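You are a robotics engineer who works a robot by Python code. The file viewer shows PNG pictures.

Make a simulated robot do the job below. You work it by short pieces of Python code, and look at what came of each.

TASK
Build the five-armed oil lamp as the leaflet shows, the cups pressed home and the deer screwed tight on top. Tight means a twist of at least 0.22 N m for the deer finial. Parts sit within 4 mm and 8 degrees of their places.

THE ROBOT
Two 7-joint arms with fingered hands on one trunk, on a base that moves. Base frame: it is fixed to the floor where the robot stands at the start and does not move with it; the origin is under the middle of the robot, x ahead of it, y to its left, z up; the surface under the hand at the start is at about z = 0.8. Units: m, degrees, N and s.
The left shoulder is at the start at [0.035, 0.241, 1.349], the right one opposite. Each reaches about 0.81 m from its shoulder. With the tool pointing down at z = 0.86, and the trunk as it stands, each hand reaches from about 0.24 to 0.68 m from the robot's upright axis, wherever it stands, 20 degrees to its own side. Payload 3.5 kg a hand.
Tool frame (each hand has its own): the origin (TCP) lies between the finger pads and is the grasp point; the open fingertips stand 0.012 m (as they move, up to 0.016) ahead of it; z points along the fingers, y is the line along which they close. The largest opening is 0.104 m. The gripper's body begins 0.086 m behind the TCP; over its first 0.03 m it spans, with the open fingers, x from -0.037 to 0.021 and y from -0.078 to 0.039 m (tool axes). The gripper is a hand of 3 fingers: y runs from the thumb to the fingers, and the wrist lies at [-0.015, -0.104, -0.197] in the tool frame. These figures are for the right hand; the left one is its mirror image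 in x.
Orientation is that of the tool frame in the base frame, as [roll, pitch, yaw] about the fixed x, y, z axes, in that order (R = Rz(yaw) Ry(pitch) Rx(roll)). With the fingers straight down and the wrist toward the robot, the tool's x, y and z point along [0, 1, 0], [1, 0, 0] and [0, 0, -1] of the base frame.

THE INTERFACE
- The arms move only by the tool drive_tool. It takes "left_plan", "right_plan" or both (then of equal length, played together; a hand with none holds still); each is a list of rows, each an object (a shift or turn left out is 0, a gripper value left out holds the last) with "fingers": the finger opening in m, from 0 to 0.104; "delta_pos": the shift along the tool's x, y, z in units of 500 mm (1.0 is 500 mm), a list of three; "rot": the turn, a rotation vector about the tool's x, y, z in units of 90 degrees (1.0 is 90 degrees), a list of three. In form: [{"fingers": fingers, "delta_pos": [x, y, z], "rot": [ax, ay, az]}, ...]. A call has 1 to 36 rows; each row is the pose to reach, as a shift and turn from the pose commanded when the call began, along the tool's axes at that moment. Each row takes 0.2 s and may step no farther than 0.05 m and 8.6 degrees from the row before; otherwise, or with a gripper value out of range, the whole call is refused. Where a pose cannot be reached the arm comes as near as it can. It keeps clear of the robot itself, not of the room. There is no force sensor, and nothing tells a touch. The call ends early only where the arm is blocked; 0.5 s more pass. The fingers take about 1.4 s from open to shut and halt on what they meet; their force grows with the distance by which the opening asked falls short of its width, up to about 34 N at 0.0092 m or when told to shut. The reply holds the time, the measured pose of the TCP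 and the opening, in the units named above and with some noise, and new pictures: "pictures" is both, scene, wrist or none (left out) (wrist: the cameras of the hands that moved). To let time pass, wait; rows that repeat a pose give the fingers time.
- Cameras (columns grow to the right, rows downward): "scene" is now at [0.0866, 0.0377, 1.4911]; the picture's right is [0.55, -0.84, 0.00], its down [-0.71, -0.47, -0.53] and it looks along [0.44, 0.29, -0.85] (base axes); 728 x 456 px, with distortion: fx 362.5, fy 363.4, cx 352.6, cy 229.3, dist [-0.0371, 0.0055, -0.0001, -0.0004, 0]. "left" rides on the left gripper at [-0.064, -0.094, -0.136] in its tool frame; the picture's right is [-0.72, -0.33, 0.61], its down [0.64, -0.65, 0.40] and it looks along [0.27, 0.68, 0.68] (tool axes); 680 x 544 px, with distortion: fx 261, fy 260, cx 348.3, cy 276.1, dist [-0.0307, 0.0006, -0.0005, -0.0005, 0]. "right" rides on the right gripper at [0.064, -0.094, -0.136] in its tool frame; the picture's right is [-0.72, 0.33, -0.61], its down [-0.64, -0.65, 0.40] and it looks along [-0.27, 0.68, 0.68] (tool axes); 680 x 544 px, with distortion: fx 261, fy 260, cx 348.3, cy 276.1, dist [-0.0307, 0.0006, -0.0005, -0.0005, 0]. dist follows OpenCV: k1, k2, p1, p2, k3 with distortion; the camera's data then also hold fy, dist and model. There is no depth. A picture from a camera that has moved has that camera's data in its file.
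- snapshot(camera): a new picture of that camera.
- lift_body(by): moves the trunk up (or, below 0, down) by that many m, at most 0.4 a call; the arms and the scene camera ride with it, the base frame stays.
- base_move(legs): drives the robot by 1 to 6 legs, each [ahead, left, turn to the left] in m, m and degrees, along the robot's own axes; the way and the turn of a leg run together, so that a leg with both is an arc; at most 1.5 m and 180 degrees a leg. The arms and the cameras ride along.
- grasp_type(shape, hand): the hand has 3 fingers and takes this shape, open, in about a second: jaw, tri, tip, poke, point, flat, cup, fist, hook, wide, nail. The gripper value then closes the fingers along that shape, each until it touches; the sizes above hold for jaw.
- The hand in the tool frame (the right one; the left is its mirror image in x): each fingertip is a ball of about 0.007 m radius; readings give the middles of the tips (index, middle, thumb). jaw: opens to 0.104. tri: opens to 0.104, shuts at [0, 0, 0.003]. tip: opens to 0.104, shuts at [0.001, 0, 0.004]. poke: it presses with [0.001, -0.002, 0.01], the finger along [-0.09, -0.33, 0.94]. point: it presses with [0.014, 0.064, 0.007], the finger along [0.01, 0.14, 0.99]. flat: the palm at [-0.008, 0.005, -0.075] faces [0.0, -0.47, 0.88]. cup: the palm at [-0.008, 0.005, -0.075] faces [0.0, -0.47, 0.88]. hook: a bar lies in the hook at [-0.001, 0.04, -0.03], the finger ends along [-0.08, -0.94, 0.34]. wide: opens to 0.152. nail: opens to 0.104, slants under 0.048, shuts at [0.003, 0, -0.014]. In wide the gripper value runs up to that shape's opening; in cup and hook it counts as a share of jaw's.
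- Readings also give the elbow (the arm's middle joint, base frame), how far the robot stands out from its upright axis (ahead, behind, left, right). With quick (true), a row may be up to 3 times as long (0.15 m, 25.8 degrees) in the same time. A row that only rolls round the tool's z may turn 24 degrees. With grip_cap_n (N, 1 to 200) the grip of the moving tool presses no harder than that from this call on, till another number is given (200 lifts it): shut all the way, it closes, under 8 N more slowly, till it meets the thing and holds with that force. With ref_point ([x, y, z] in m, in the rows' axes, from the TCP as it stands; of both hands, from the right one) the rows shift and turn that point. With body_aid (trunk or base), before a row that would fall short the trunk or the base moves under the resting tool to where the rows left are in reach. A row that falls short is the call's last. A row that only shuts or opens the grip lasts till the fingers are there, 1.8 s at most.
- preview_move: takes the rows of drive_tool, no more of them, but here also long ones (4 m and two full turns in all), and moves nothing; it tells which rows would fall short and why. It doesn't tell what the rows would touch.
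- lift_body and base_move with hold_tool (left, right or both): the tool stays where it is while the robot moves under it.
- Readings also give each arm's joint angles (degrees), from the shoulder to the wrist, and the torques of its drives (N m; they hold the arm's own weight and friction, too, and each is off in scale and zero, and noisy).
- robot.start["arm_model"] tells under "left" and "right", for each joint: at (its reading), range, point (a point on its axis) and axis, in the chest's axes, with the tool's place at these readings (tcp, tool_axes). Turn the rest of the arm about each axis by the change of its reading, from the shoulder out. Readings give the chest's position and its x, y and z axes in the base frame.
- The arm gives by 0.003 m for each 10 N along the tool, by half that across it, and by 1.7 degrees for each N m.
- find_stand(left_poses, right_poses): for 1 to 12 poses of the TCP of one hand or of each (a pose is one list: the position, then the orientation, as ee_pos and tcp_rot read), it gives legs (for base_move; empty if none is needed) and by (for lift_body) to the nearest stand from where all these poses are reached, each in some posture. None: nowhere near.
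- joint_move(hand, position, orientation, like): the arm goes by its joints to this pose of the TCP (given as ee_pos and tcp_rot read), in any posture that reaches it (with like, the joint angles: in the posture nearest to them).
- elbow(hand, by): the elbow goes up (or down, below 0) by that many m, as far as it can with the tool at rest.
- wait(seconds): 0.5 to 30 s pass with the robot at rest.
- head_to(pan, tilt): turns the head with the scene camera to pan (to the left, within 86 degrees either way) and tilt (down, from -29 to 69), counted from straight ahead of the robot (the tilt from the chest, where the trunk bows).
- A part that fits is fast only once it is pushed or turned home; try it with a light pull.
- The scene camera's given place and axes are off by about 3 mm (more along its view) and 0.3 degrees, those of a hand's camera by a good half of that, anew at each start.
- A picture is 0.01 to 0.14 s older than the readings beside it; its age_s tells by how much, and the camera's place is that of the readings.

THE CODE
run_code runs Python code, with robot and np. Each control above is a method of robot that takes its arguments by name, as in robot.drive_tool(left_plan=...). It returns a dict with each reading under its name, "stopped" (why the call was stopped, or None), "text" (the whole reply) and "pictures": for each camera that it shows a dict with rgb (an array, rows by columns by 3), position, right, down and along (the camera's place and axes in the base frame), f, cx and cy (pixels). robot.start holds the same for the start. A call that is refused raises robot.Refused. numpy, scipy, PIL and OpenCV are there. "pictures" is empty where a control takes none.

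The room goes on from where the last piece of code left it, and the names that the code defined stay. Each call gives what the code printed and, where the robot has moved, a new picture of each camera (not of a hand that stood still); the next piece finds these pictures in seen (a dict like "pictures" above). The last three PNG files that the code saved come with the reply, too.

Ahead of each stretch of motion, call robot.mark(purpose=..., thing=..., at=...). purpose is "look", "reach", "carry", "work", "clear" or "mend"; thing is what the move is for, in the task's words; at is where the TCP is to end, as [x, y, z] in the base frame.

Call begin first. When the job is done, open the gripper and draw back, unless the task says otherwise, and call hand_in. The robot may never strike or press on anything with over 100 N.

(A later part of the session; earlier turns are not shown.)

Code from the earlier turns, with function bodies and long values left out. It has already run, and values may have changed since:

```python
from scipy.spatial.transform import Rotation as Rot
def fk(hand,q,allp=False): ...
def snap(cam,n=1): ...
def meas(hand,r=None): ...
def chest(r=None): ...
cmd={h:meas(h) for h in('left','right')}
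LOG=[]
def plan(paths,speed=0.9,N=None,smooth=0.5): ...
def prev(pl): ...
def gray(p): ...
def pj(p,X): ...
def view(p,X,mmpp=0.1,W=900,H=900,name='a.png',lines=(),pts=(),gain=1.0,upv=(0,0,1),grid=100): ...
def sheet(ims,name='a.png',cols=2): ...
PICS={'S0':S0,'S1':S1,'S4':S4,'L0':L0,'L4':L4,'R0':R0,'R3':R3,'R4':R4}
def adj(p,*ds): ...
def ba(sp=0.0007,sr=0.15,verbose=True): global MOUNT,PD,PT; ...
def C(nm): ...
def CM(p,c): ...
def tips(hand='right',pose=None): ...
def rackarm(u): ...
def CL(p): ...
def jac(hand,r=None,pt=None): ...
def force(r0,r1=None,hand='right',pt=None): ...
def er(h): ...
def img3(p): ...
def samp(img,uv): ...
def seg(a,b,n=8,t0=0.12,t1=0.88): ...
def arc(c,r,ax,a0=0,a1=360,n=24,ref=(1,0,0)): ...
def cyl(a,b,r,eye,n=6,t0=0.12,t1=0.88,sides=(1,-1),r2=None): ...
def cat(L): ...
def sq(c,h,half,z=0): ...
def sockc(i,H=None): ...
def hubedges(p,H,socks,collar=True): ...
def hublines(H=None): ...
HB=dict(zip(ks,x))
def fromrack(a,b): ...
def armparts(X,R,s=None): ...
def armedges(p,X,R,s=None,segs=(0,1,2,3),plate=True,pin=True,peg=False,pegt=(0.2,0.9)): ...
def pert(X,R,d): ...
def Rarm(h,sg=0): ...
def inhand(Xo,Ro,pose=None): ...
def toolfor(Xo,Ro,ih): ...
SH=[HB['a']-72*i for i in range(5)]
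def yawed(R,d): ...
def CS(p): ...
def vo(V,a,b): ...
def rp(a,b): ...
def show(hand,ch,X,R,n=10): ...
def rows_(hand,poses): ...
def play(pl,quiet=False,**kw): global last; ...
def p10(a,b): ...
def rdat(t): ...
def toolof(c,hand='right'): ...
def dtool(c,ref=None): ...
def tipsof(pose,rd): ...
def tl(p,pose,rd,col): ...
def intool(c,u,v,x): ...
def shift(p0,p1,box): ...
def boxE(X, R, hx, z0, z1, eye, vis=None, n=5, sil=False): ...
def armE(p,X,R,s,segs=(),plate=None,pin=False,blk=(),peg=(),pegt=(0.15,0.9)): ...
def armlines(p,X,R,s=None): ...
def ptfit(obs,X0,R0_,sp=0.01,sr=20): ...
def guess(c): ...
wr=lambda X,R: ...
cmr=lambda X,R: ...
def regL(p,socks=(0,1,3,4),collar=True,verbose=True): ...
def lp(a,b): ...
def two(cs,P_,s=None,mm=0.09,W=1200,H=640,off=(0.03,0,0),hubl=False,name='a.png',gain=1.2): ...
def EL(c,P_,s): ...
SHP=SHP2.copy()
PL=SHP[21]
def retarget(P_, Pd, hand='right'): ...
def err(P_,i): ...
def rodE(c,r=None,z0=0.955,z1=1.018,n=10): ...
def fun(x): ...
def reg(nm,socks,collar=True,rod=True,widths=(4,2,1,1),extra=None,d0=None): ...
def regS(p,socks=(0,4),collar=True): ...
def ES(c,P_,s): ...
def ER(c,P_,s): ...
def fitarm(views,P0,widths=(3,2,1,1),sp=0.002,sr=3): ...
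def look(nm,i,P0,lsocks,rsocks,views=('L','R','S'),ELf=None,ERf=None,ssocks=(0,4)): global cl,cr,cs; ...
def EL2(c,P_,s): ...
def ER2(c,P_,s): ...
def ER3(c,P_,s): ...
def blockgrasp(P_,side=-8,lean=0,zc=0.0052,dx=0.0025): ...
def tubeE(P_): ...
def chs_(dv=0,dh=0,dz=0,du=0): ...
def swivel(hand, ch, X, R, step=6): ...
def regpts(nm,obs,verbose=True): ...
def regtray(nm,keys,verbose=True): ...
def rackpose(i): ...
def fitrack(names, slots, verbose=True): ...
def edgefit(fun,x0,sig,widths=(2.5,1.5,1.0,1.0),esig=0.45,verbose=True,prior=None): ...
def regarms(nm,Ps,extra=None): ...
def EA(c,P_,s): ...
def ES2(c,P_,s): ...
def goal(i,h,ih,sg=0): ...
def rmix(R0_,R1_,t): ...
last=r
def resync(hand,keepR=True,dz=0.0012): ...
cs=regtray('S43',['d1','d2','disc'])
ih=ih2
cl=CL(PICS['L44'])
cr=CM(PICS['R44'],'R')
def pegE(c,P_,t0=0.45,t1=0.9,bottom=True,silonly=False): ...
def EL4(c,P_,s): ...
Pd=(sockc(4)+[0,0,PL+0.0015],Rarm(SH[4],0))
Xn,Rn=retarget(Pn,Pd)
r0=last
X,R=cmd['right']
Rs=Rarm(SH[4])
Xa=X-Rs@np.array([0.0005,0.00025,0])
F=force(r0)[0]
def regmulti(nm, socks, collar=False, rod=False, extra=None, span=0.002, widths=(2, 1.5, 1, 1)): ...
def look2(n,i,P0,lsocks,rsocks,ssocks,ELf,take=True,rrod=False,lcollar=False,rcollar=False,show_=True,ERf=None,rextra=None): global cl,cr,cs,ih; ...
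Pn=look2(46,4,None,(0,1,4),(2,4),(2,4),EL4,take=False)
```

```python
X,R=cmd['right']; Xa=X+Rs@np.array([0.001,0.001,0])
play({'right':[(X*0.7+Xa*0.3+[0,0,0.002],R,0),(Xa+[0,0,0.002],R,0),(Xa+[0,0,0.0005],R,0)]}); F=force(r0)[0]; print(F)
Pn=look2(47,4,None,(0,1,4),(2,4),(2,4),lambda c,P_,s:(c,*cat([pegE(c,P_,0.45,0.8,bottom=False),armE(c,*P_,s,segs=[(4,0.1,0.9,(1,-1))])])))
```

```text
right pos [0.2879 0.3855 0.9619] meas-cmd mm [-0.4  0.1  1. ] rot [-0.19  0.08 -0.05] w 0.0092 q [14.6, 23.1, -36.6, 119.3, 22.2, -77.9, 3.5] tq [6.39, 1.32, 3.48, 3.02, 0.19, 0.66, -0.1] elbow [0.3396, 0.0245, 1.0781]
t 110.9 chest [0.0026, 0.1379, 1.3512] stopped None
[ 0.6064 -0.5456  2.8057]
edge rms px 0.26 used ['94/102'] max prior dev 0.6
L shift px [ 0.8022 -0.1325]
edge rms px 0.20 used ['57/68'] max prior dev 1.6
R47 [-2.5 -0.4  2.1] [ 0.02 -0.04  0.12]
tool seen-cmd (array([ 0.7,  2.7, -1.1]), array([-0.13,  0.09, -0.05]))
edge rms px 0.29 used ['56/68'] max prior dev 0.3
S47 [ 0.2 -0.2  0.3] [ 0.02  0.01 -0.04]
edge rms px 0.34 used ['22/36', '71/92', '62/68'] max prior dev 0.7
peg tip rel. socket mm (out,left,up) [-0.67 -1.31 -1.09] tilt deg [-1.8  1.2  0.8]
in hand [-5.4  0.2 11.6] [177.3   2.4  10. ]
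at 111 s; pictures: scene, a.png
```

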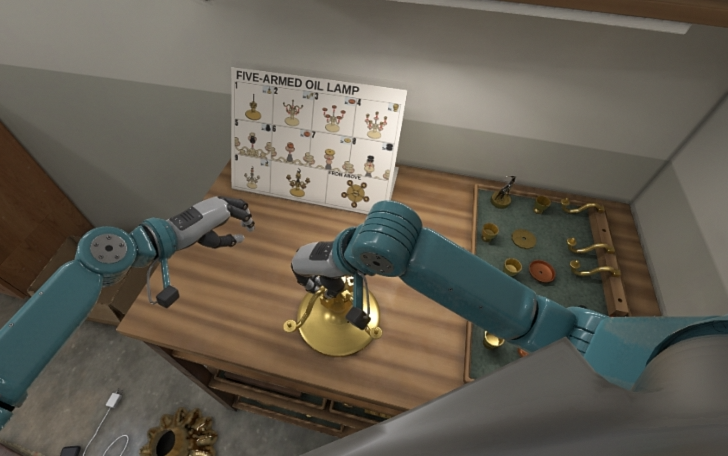

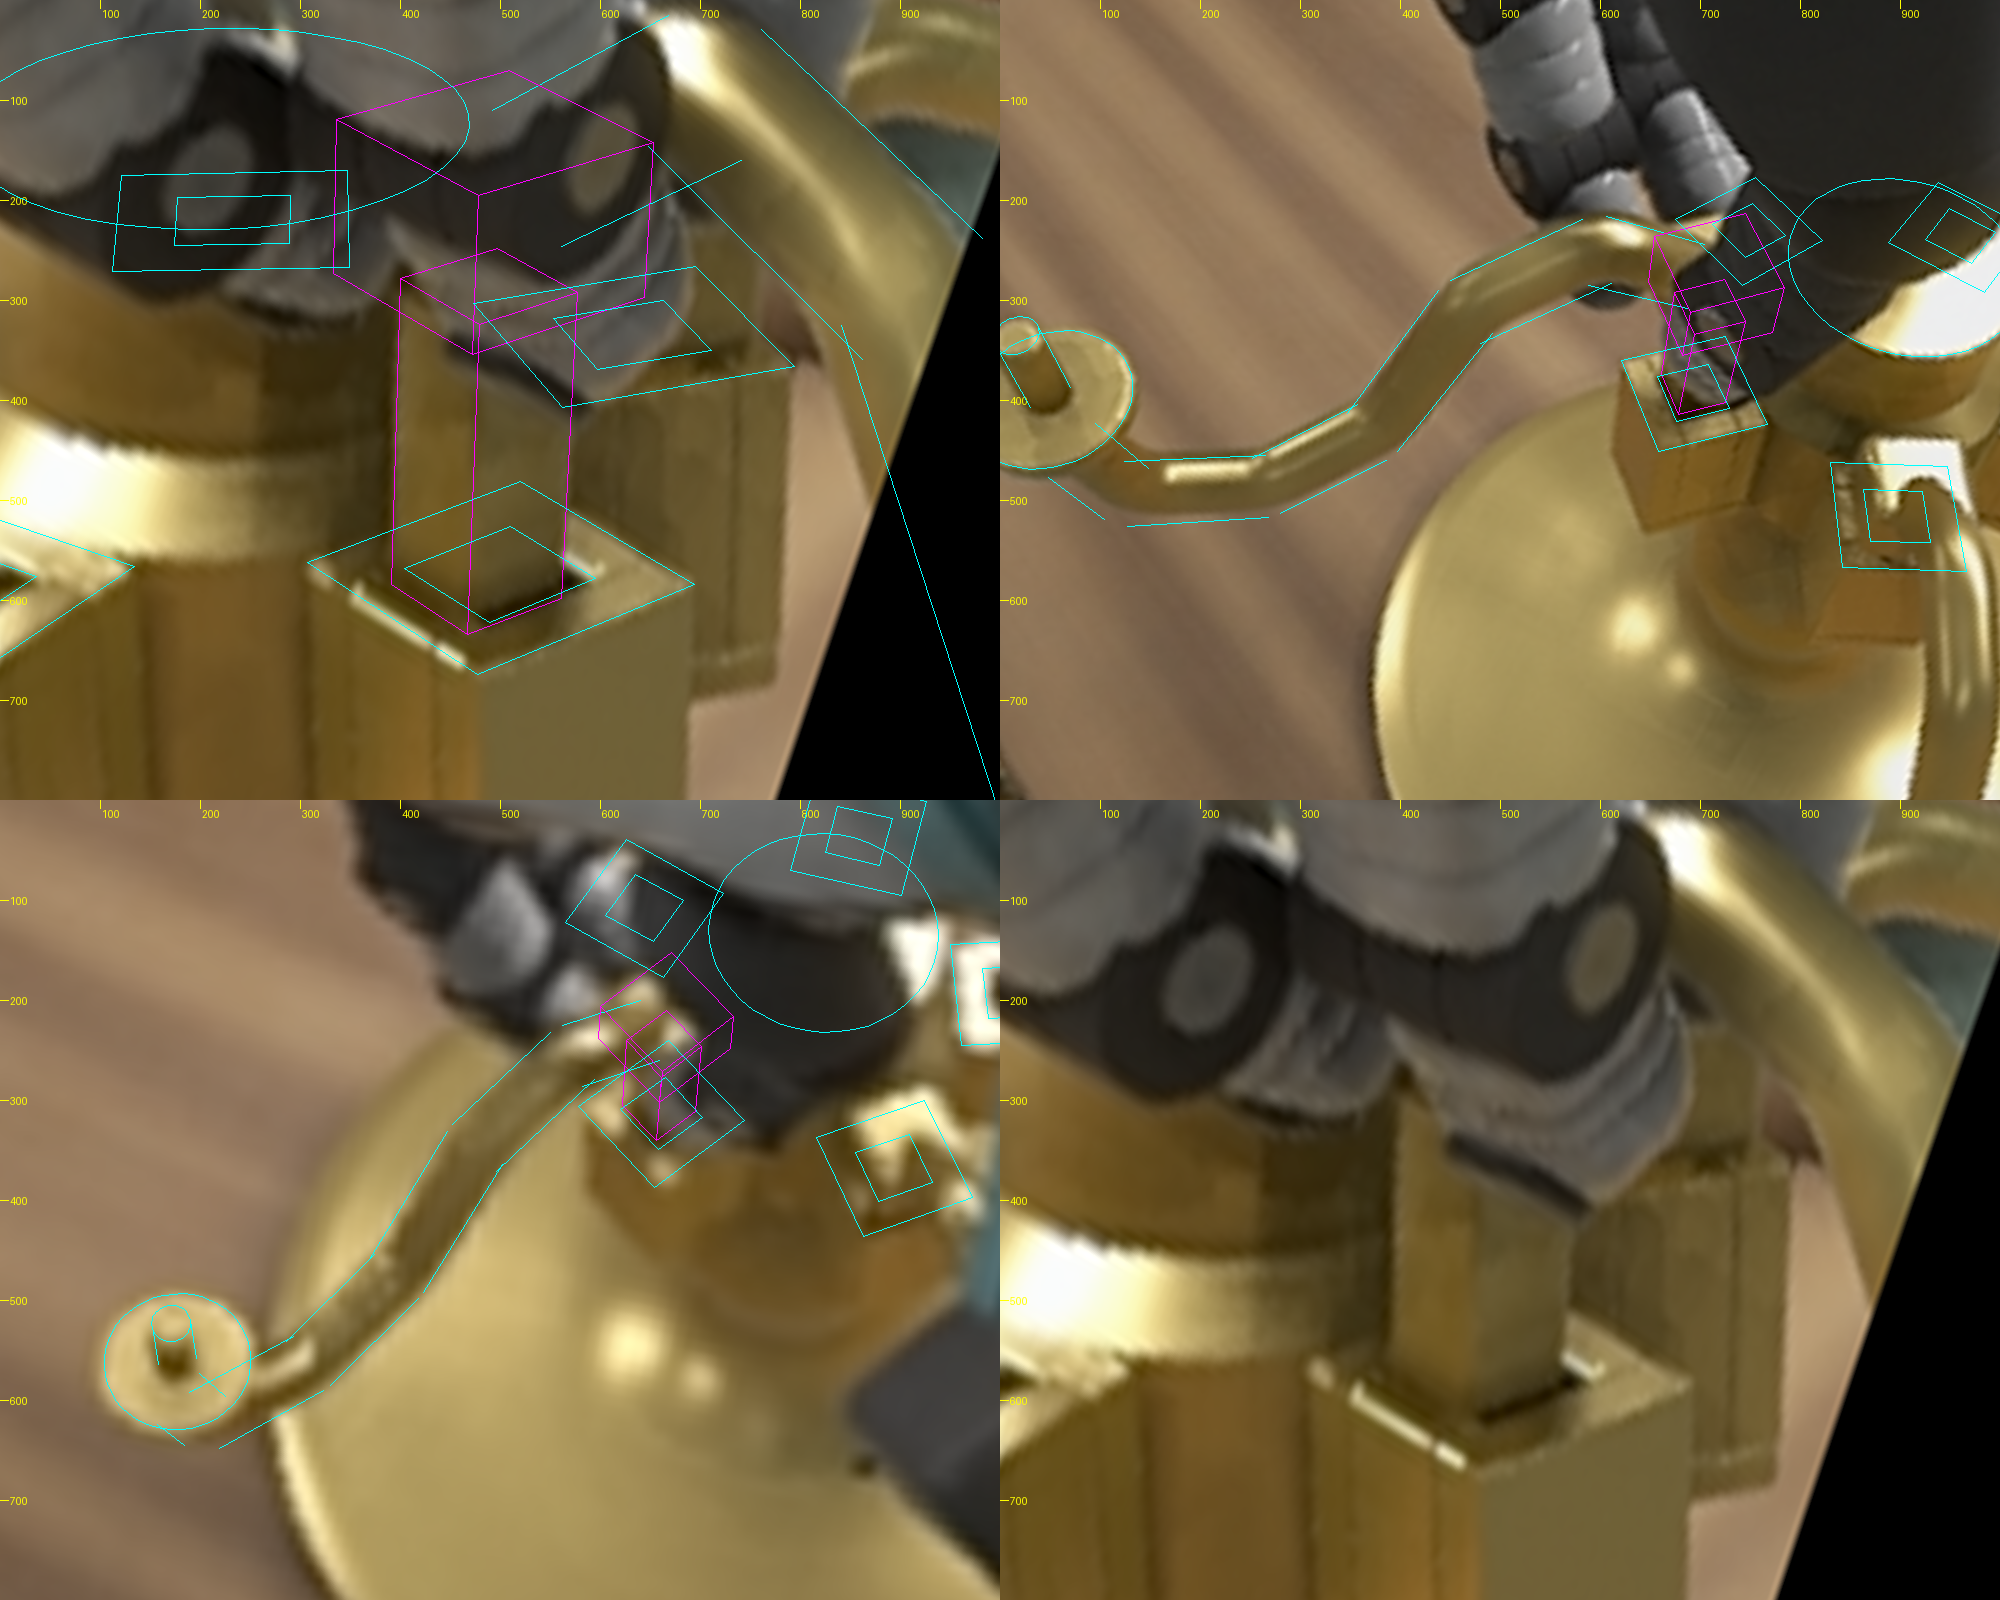

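```python
X,R=cmd['right']
play({'right':[(X+[0,0,0.002],R,0),(X+[0,0,0.0036],R,0)]}); F=force(r0)[0]; print(F)
Pn=look2(48,4,None,(0,1,4),(2,4),(2,4),lambda c,P_,s:(c,*cat([pegE(c,P_,0.45,0.8,bottom=True),armE(c,*P_,s,segs=[(4,0.1,0.9,(1,-1))])])))
```

```text
right pos [0.2901 0.3866 0.963 ] meas-cmd mm [ 1.8  1.2 -1.5] rot [-0.19  0.08 -0.05] w 0.0091 q [14.9, 23.1, -36.5, 119.5, 22.6, -78.3, 3.5] tq [7.39, 1.47, 3.95, 4.45, 0.12, 0.77, -0.08] elbow [0.3436, 0.0263, 1.078]
t 111.6 chest [0.0028, 0.1381, 1.3511] stopped None
[ 0.2054  1.0624 -1.667 ]
edge rms px 0.23 used ['94/102'] max prior dev 0.5
L shift px [ 0.9502 -0.3377]
edge rms px 0.22 used ['62/68'] max prior dev 1.1
R48 [-1.3 -0.6  1.6] [ 0.02 -0.03  0.09]
tool seen-cmd (array([ 1.9,  3.2, -2.9]), array([-0.22,  0.14,  0.01]))
edge rms px 0.30 used ['52/68'] max prior dev 0.2
S48 [ 0.  -0.1 -0.1] [ 0.01 -0.   -0.02]
edge rms px 0.31 used ['32/44', '68/92', '63/68'] max prior dev 0.3
peg tip rel. socket mm (out,left,up) [-1.64 -1.11  0.96] tilt deg [-0.9  1.1  0. ]
in hand [-5.2 -0.2 11.3] [178.1   2.5  10.9]
at 112 s; pictures: scene, a.png
```

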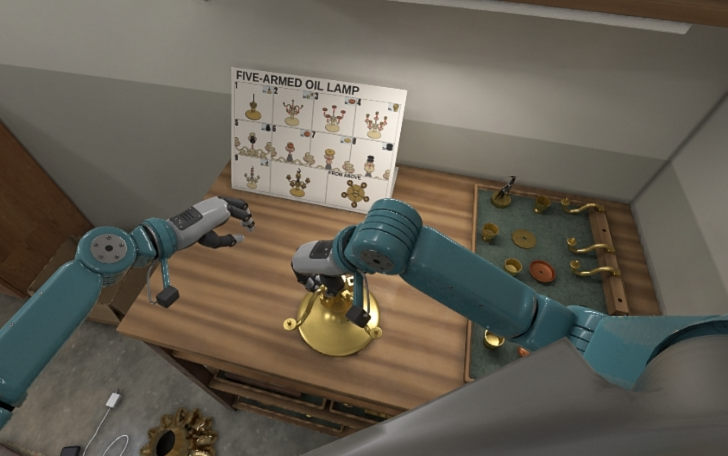

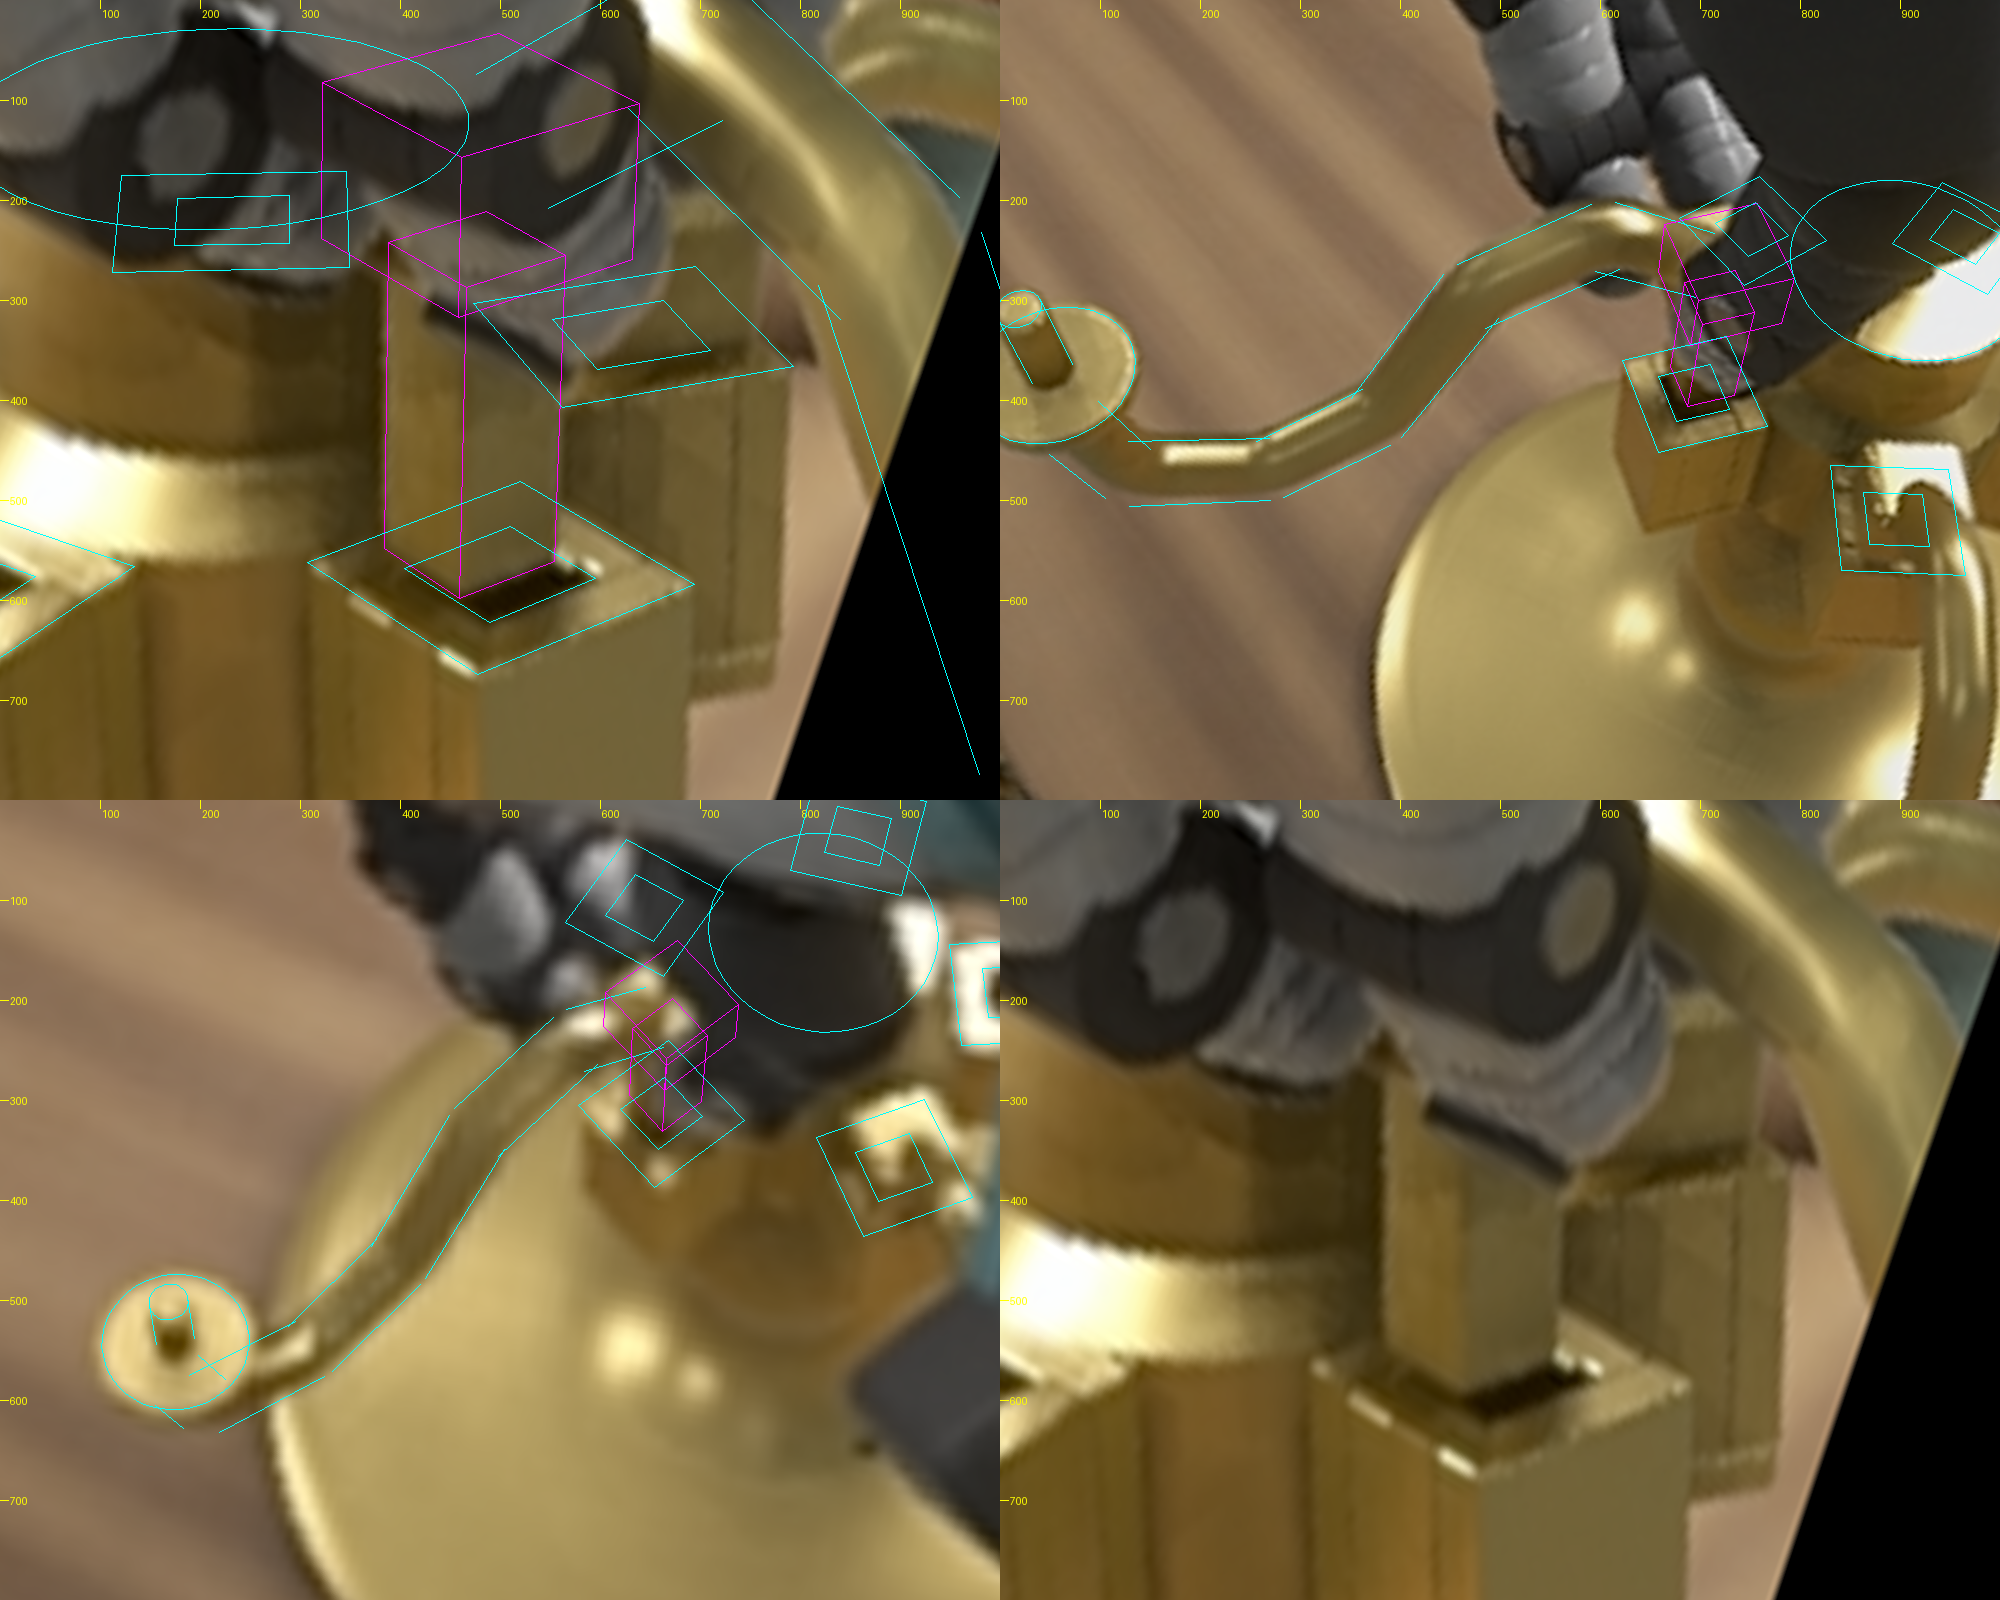

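```python
pc=None
for cm,r in LOG:
    X,R=meas('right',r); c_=cm['right']
    d=np.zeros(3) if pc is None else c_[0]-pc; pc=c_[0]
    q=np.array(r['right_joint angles']); ch=chest(r); f=fk('right',q); Xf=ch[0]+ch[1]@f[0]
    print('%6.1f'%r['time'],'move',(d*1000).round(1),'meas-cmd',(1000*(X-c_[0])).round(1),'fk-cmd',(1000*(Xf-c_[0])).round(1),np.degrees(Rot.from_matrix(R@c_[1].T).as_rotvec()).round(2))
```

```text
  11.4 move [0. 0. 0.] meas-cmd [ 0.9 -0.6  0.1] fk-cmd [-0.  -1.9  0.6] [ 0.19  0.06 -0.1 ]
  12.9 move [ 18.3 -12.7 -75. ] meas-cmd [ 0.9  0.8 -0.6] fk-cmd [ 0.2 -0.1  0.2] [ 0.22 -0.03 -0.1 ]
  15.0 move [-2.1 -0.7  2. ] meas-cmd [1.1 0.8 2.3] fk-cmd [0.6 1.2 3.4] [ 0.29 -0.22 -0.  ]
  16.1 move [0. 0. 0.] meas-cmd [-0.2 -0.9 -0.5] fk-cmd [-0.3 -0.9  0.1] [ 0.13 -0.06 -0.  ]
  17.1 move [ 0.3  0.6 -4. ] meas-cmd [-0.4  0.3 -0.6] fk-cmd [ 0.1 -0.1  1.1] [-0.03 -0.22  0.03]
  18.7 move [0. 0. 0.] meas-cmd [-0.7  0.6 -1. ] fk-cmd [-0.4  0.6  0.6] [ 0.06 -0.19  0.13]
  20.4 move [ 0.  0. 45.] meas-cmd [-0.1  0.3 -0.2] fk-cmd [-0.9 -0.5  1.9] [ 0.06 -0.19  0.13]
  25.2 move [-267.3  483.    81.3] meas-cmd [ 1.6  0.4 -1.3] fk-cmd [ 0.2  0.3 -0.1] [0.04 0.03 0.14]
  32.6 move [  12.3 -116.5  -48.3] meas-cmd [-0.2  0.7 -0.1] fk-cmd [ 0.4  1.3 -0.3] [ 0.08  0.06 -0.1 ]
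  35.5 move [-21.3  25.6 -89.7] meas-cmd [-0.5 -2.  -0.5] fk-cmd [-2.4 -0.2 -0.4] [-0.27 -0.05 -0.14]
  37.0 move [  0.4   4.8 -35. ] meas-cmd [ 0.1  0.1 -0.6] fk-cmd [-1.4 -0.9 -0.3] [-0.27 -0.05 -0.24]
  37.6 move [-0.2  0.4 -1.9] meas-cmd [-0.6 -0.1  1.2] fk-cmd [-1.  -1.9  0.5] [-0.27 -0.05 -0.24]
  38.9 move [0. 0. 0.] meas-cmd [-0.6 -0.5  0.8] fk-cmd [-0.7 -2.4  0. ] [-0.27 -0.05 -0.24]
  40.4 move [ 2.4 -5.6 25.3] meas-cmd [-0.5  0.2 -0. ] fk-cmd [-1.2 -1.1 -0. ] [-0.06  0.01 -0.27]
  42.1 move [ 18.  -96.4 -11.6] meas-cmd [-0.8  1.2 -0.8] fk-cmd [-1.3 -1.1 -0.6] [-0.2   0.11  0.1 ]
  45.2 move [  0.   0. -16.] meas-cmd [ 0.6 -0.2 -1.7] fk-cmd [-0.7 -1.5 -1.4] [-0.17  0.25  0.1 ]
  46.7 move [ 0.  0. -1.] meas-cmd [ 0.5 -0.1 -0.6] fk-cmd [-0.3 -1.2 -0.2] [-0.2   0.11  0.1 ]
  47.7 move [ 0.9 -1.2 -8. ] meas-cmd [-1.1  0.7 -0.2] fk-cmd [-1.6  0.   0. ] [-0.25  0.19  0.1 ]
  48.5 move [0. 0. 0.] meas-cmd [-1.9 -0.6  0.6] fk-cmd [-2.9 -0.9  0.1] [-0.25  0.19  0.1 ]
  50.0 move [ 0.  0. 30.] meas-cmd [-1.1 -0.4 -0.3] fk-cmd [-0.5 -2.3 -0.8] [-0.11  0.16  0.1 ]
  55.5 move [33.9  7.9 27. ] meas-cmd [0.7 1.5 0. ] fk-cmd [-0.9 -0.6 -0.5] [-0.1   0.03  0.  ]
  60.2 move [-61.9  26.3 110. ] meas-cmd [ 1.3  0.6 -0.9] fk-cmd [ 1.3 -1.2 -1.4] [-0.04 -0.22 -0.1 ]
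  62.2 move [-70.7  65.6  -2.3] meas-cmd [-1.4  0.9 -1.4] fk-cmd [-1.9  0.8 -0.7] [-0.05 -0.27 -0.35]
  63.2 move [ 2.3 -1.2 -6.6] meas-cmd [0.2 1.4 0.1] fk-cmd [-0.   0.7 -0.4] [ 0.15  0.14 -0.14]
  64.1 move [-1.7  0.2 -0.9] meas-cmd [-0.6  0.1 -0.2] fk-cmd [-0.1  0.1 -0.1] [-0.17  0.14  0.27]
  65.3 move [ 0.   0.5 -3.5] meas-cmd [0.5 0.9 0.7] fk-cmd [-0.2  0.3  0.3] [-0.18  0.01  0.21]
  66.5 move [  0.   0. -11.] meas-cmd [ 0.3 -2.1 -0.4] fk-cmd [ 0.5 -1.6 -1. ] [-0.08 -0.13  0.06]
  67.6 move [-1.1 -2.1  2.3] meas-cmd [-0.5 -2.6 -1.1] fk-cmd [-1.1 -2.4 -2.2] [-0.28 -0.05 -0.06]
  69.0 move [ 39.  -12.6   9.2] meas-cmd [ 1.   0.7 -0.6] fk-cmd [-0.2  0.8  0.1] [-0.18  0.01  0.21]
  73.9 move [-24.8  10.1  74.6] meas-cmd [ 0.1 -0.5 -1.8] fk-cmd [-0.5  1.1  0.4] [-0.02 -0.07  0.23]
  76.7 move [ 12.7  24.5 -47. ] meas-cmd [ 0.5  0.6 -1.4] fk-cmd [ 0.1  0.5 -0.2] [-0.07  0.06  0.16]
  77.9 move [  0.3   4.7 -20.9] meas-cmd [ 0.2  0.1 -2. ] fk-cmd [-0.9 -0.4 -0.2] [-0.07  0.06  0.16]
  79.5 move [0.4 0.9 0.3] meas-cmd [-0.1  0.5 -1.4] fk-cmd [-0.4  0.3  0.1] [-0.07  0.06  0.16]
  81.2 move [ 0.2  3.9 -4.2] meas-cmd [ 0.5  0.5 -1.6] fk-cmd [-0.2  1.  -0.9] [-0.02 -0.31  0.21]
  82.4 move [  0.2   0.5 -11. ] meas-cmd [-0.3 -0.8  1.3] fk-cmd [-1.   0.5  1.4] [ 0.15 -0.17  0.24]
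  83.2 move [ 0.   0.  -2.5] meas-cmd [-0.7 -0.6  3.3] fk-cmd [-2.3  0.4  3.3] [ 0.24 -0.21  0.24]
  85.4 move [-1.5 -3.7 40. ] meas-cmd [ 0.6 -0.5  0.6] fk-cmd [ 0.1 -0.1  0.6] [ 0.02 -0.22  0.13]
  91.2 move [ 395.4 -372.4   23.5] meas-cmd [ 1.   1.1 -0.6] fk-cmd [ 0.7  0.5 -0.3] [-0.09 -0.03  0.  ]
  95.8 move [ 115.3   -7.5 -134.6] meas-cmd [ 0.6  0.2 -2.1] fk-cmd [-0.  -0.1 -1.1] [0.09 0.03 0.2 ]
  96.9 move [ -0.4  -0.1 -14. ] meas-cmd [ 0.6  0.2 -0.8] fk-cmd [ 0.  -0.4 -0.7] [0.09 0.03 0.2 ]
  98.4 move [-0.3 -0.1 -1.2] meas-cmd [-0.3  0.7 -1.4] fk-cmd [ 0.1 -0.4 -0.3] [ 0.13 -0.06  0.22]
  99.5 move [ 0.6  0.2 14. ] meas-cmd [-0.7  0.1 -1.9] fk-cmd [-0.2 -0.6 -0.6] [0.09 0.03 0.2 ]
 100.3 move [ 0.  0. 18.] meas-cmd [-1.1 -0.8 -1.2] fk-cmd [ 0.4 -1.3  0.2] [-0.  -0.   0.2]
 108.4 move [-531.4  413.6   90.4] meas-cmd [-0.1 -0.2 -2.5] fk-cmd [ 0.3 -0.2 -1.4] [-0.09 -0.24 -0.24]
 109.1 move [-0.4  1.5 -6.3] meas-cmd [-0.3 -0.6 -1.3] fk-cmd [ 0.6 -0.7 -0.1] [-0.2   0.18 -0.05]
 110.0 move [ 0.5  0.2 -6. ] meas-cmd [ 0.2 -0.4  1.5] fk-cmd [0.6 0.1 2.2] [-0.09  0.09 -0.04]
 110.9 move [-1.1 -0.9  0.5] meas-cmd [-0.4  0.1  1. ] fk-cmd [ 1.  -0.4  1. ] [-0.19  0.08 -0.05]
 111.6 move [0.  0.  3.6] meas-cmd [ 1.8  1.2 -1.5] fk-cmd [ 1.1  0.2 -0.3] [-0.19  0.08 -0.05]
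at 112 s; pictures: none, as the robot has not moved
```

```python
def cornerpose(i,th,ex,ey,z,sy=1):
    # th: tilt per axis (deg); (ex,ey): the low edge at rim level beyond the hole's corner (mm); z: low corner over the rim (mm)
    Rs=Rarm(SH[i]); R=Rs@Rot.from_rotvec(np.radians([-th*sy,th,0])).as_matrix(); d=max(0,-z)*np.tan(np.radians(th)); hi=HB['hi']*1000
    C0=sockc(i)+Rs@np.array([hi+ex-d,sy*(hi+ey-d),z])/1000
    return C0-R@np.array([SHP[20],sy*SHP[20],-PL]),R
def cornererr(P_,i,sy=1):
    Rs=Rarm(SH[i]); c=Rs.T@(P_[0]+P_[1]@np.array([SHP[20],sy*SHP[20],-PL])-sockc(i))*1000; hi=HB['hi']*1000
    print('low corner rel. hole corner',np.array([c[0]-hi,sy*c[1]-hi,c[2]]).round(2)); 
def follow(P_,poses,f=0.0,hand='right'): return {hand:[(*retarget(P_,Pd,hand),f) for Pd in poses]}
# the fit reads about 1 mm low when the peg stands on the rim
ZB=-1.0
ps=[cornerpose(4,th,-1.9,-1.9,z+ZB) for th,z in((1.5,2.6),(5,2.6),(9,2.4),(12,2.0))]
pl=follow(Pn,ps); prev(pl); play(pl)
Pn=look2(49,4,None,(0,1,4),(2,4),(2,4),lambda c,P_,s:(c,*cat([pegE(c,P_,0.45,0.8,bottom=True),armE(c,*P_,s,segs=[(4,0.1,0.9,(1,-1))])])))
cornererr(Pn,4)
```

```text
4 rows; every row is in reach
right fingertips at the last pose, as now bent (base frame): [[0.276, 0.388, 0.957], [0.292, 0.393, 0.962], [0.283, 0.37, 0.958]]
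right pos [0.2818 0.3802 0.9624] meas-cmd mm [ 0.7  0.5 -0.1] rot [-0.08 -0.02 -0.11] w 0.0091 q [6.0, 24.7, -41.8, 125.9, 0.9, -68.1, 5.3] tq [5.18, 1.11, 3.21, 4.84, -0.22, 0.97, 0.0] elbow [0.3208, -0.0145, 1.0687]
t 112.8 chest [0.0026, 0.138, 1.3511] stopped None
edge rms px 0.25 used ['94/102'] max prior dev 0.5
L shift px [ 0.5788 -0.0009]
edge rms px 0.19 used ['63/68'] max prior dev 1.2
R49 [-1.5 -0.3  1.1] [-0.01 -0.03  0.14]
tool seen-cmd (array([ 1. ,  2.4, -1.8]), array([ 0.08,  0.11, -0.08]))
edge rms px 0.27 used ['25/68'] max prior dev 0.6
S49 [ 0.3 -0.9  0.6] [0.07 0.02 0.01]
edge rms px 0.39 used ['35/44', '70/92', '64/68'] max prior dev 0.4
peg tip rel. socket mm (out,left,up) [ 0.24 -0.23  2.39] tilt deg [-11.3  11.5   0.9]
in hand [-5.2  0.3 11.5] [179.    3.    9.8]
low corner rel. hole corner [-0.42 -0.77  0.93]
at 113 s; pictures: scene, right, a.png
```

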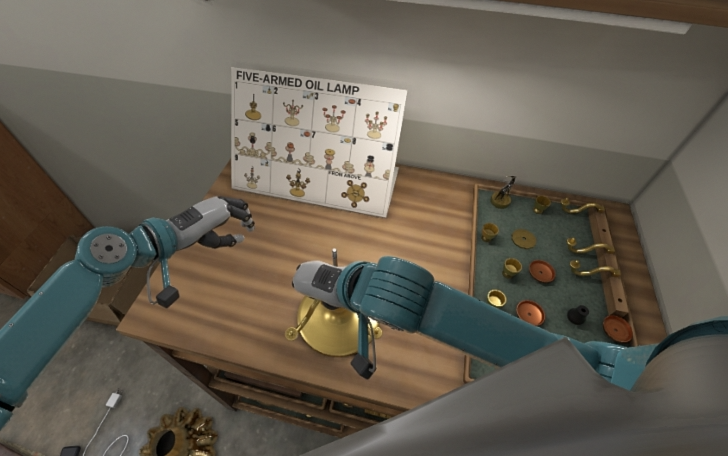

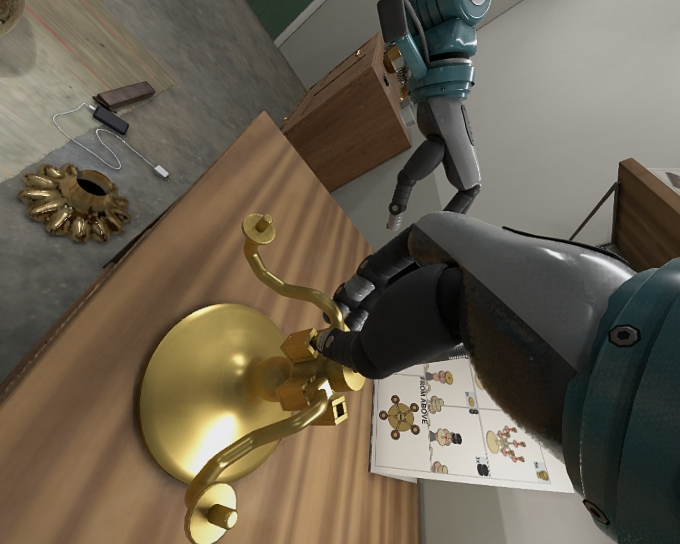

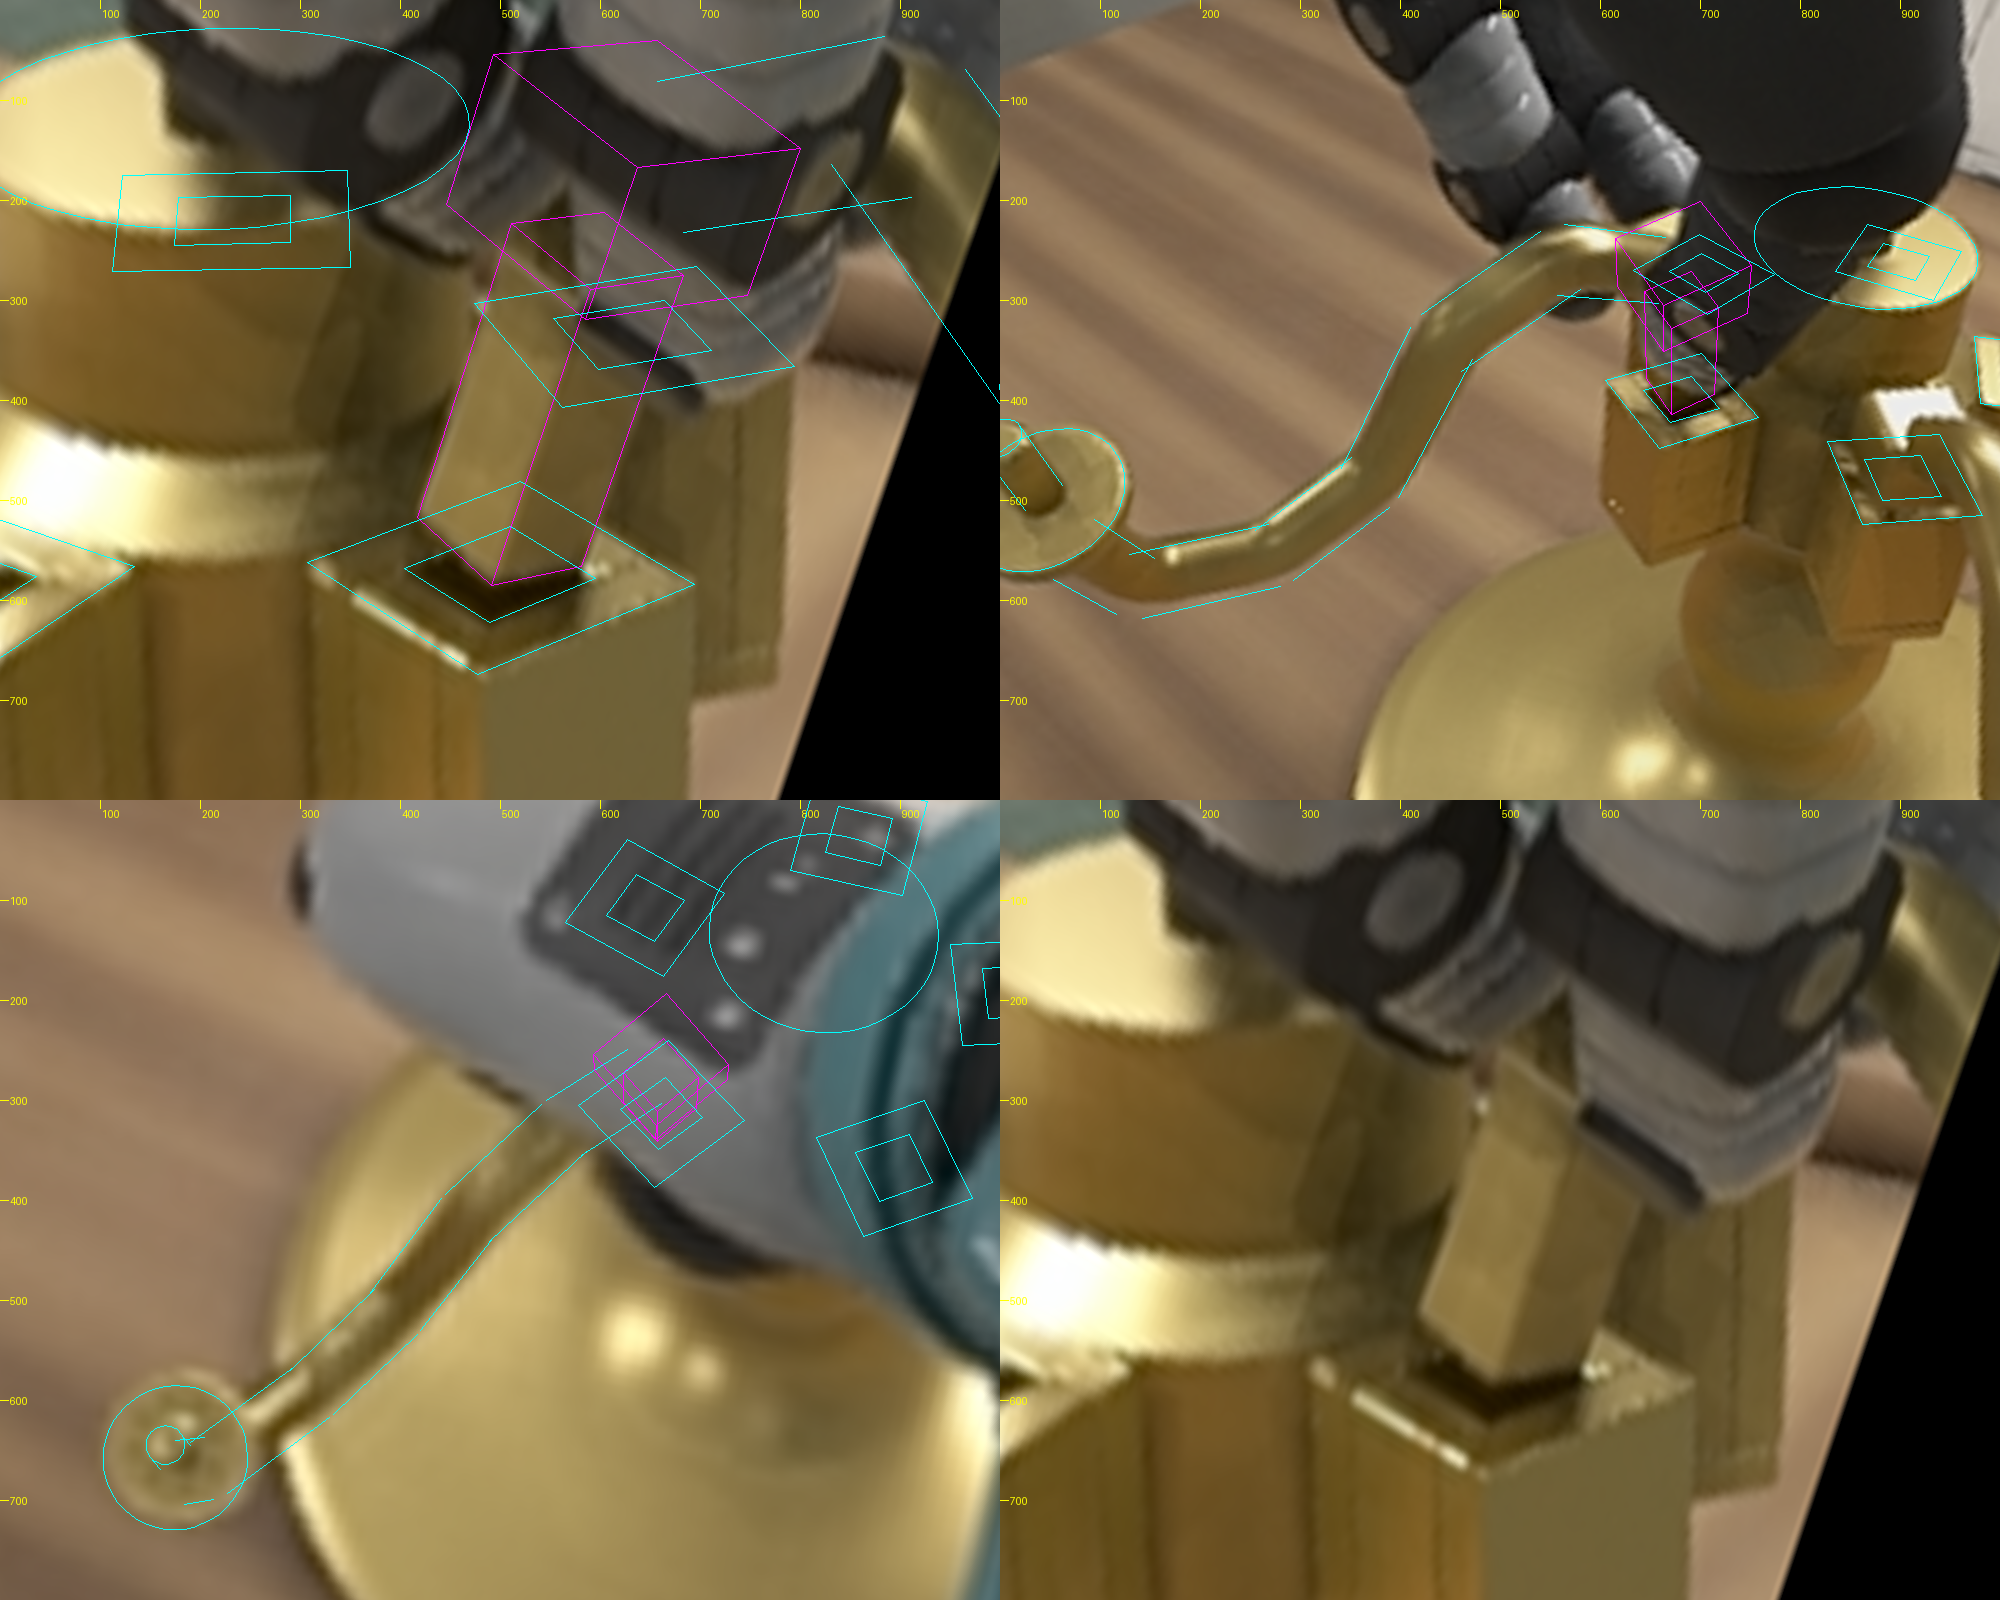

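```python
ZB=-0.5; r0=last
ps=[cornerpose(4,11.5,e,e,z+ZB) for e,z in((-1.7,0.6),(-1.5,-0.7),(-0.3,-1.5),(0.7,-2.3),(0.7,-3.2))]
pl=follow(Pn,ps); play(pl); print(force(r0)[0])
Pn=look2(50,4,None,(0,1,4),(2,4),None,lambda c,P_,s:(c,*cat([pegE(c,P_,0.45,0.75,bottom=False)])))
cornererr(Pn,4)
```

```text
right pos [0.2823 0.3787 0.9571] meas-cmd mm [ 1.6 -0.2 -0.7] rot [0.04 0.   0.02] w 0.0091 q [4.9, 24.6, -41.7, 125.4, -0.4, -66.7, 6.1] tq [4.7, 1.46, 3.06, 4.37, 0.07, 0.89, -0.02] elbow [0.3187, -0.0205, 1.0679]
t 114.0 chest [0.0028, 0.1382, 1.3511] stopped None
[ 0.7349 -0.2107  1.5315]
edge rms px 0.22 used ['90/102'] max prior dev 0.6
L shift px [ 0.8923 -0.3669]
edge rms px 0.24 used ['58/68'] max prior dev 1.2
R50 [-1.8 -0.3  1.6] [ 0.03 -0.03  0.04]
tool seen-cmd (array([ 1.7,  2.2, -2.3]), array([0.09, 0.05, 0.13]))
edge rms px 0.38 used ['20/24', '81/92'] max prior dev 1.2
peg tip rel. socket mm (out,left,up) [-1.61  1.94  0.27] tilt deg [-15.   14.7  -1.8]
in hand [-5.8 -1.8  8.8] [175.8  -0.2  11.9]
low corner rel. hole corner [-2.2   1.12 -1.62]
at 114 s; pictures: scene, right, a.png
```

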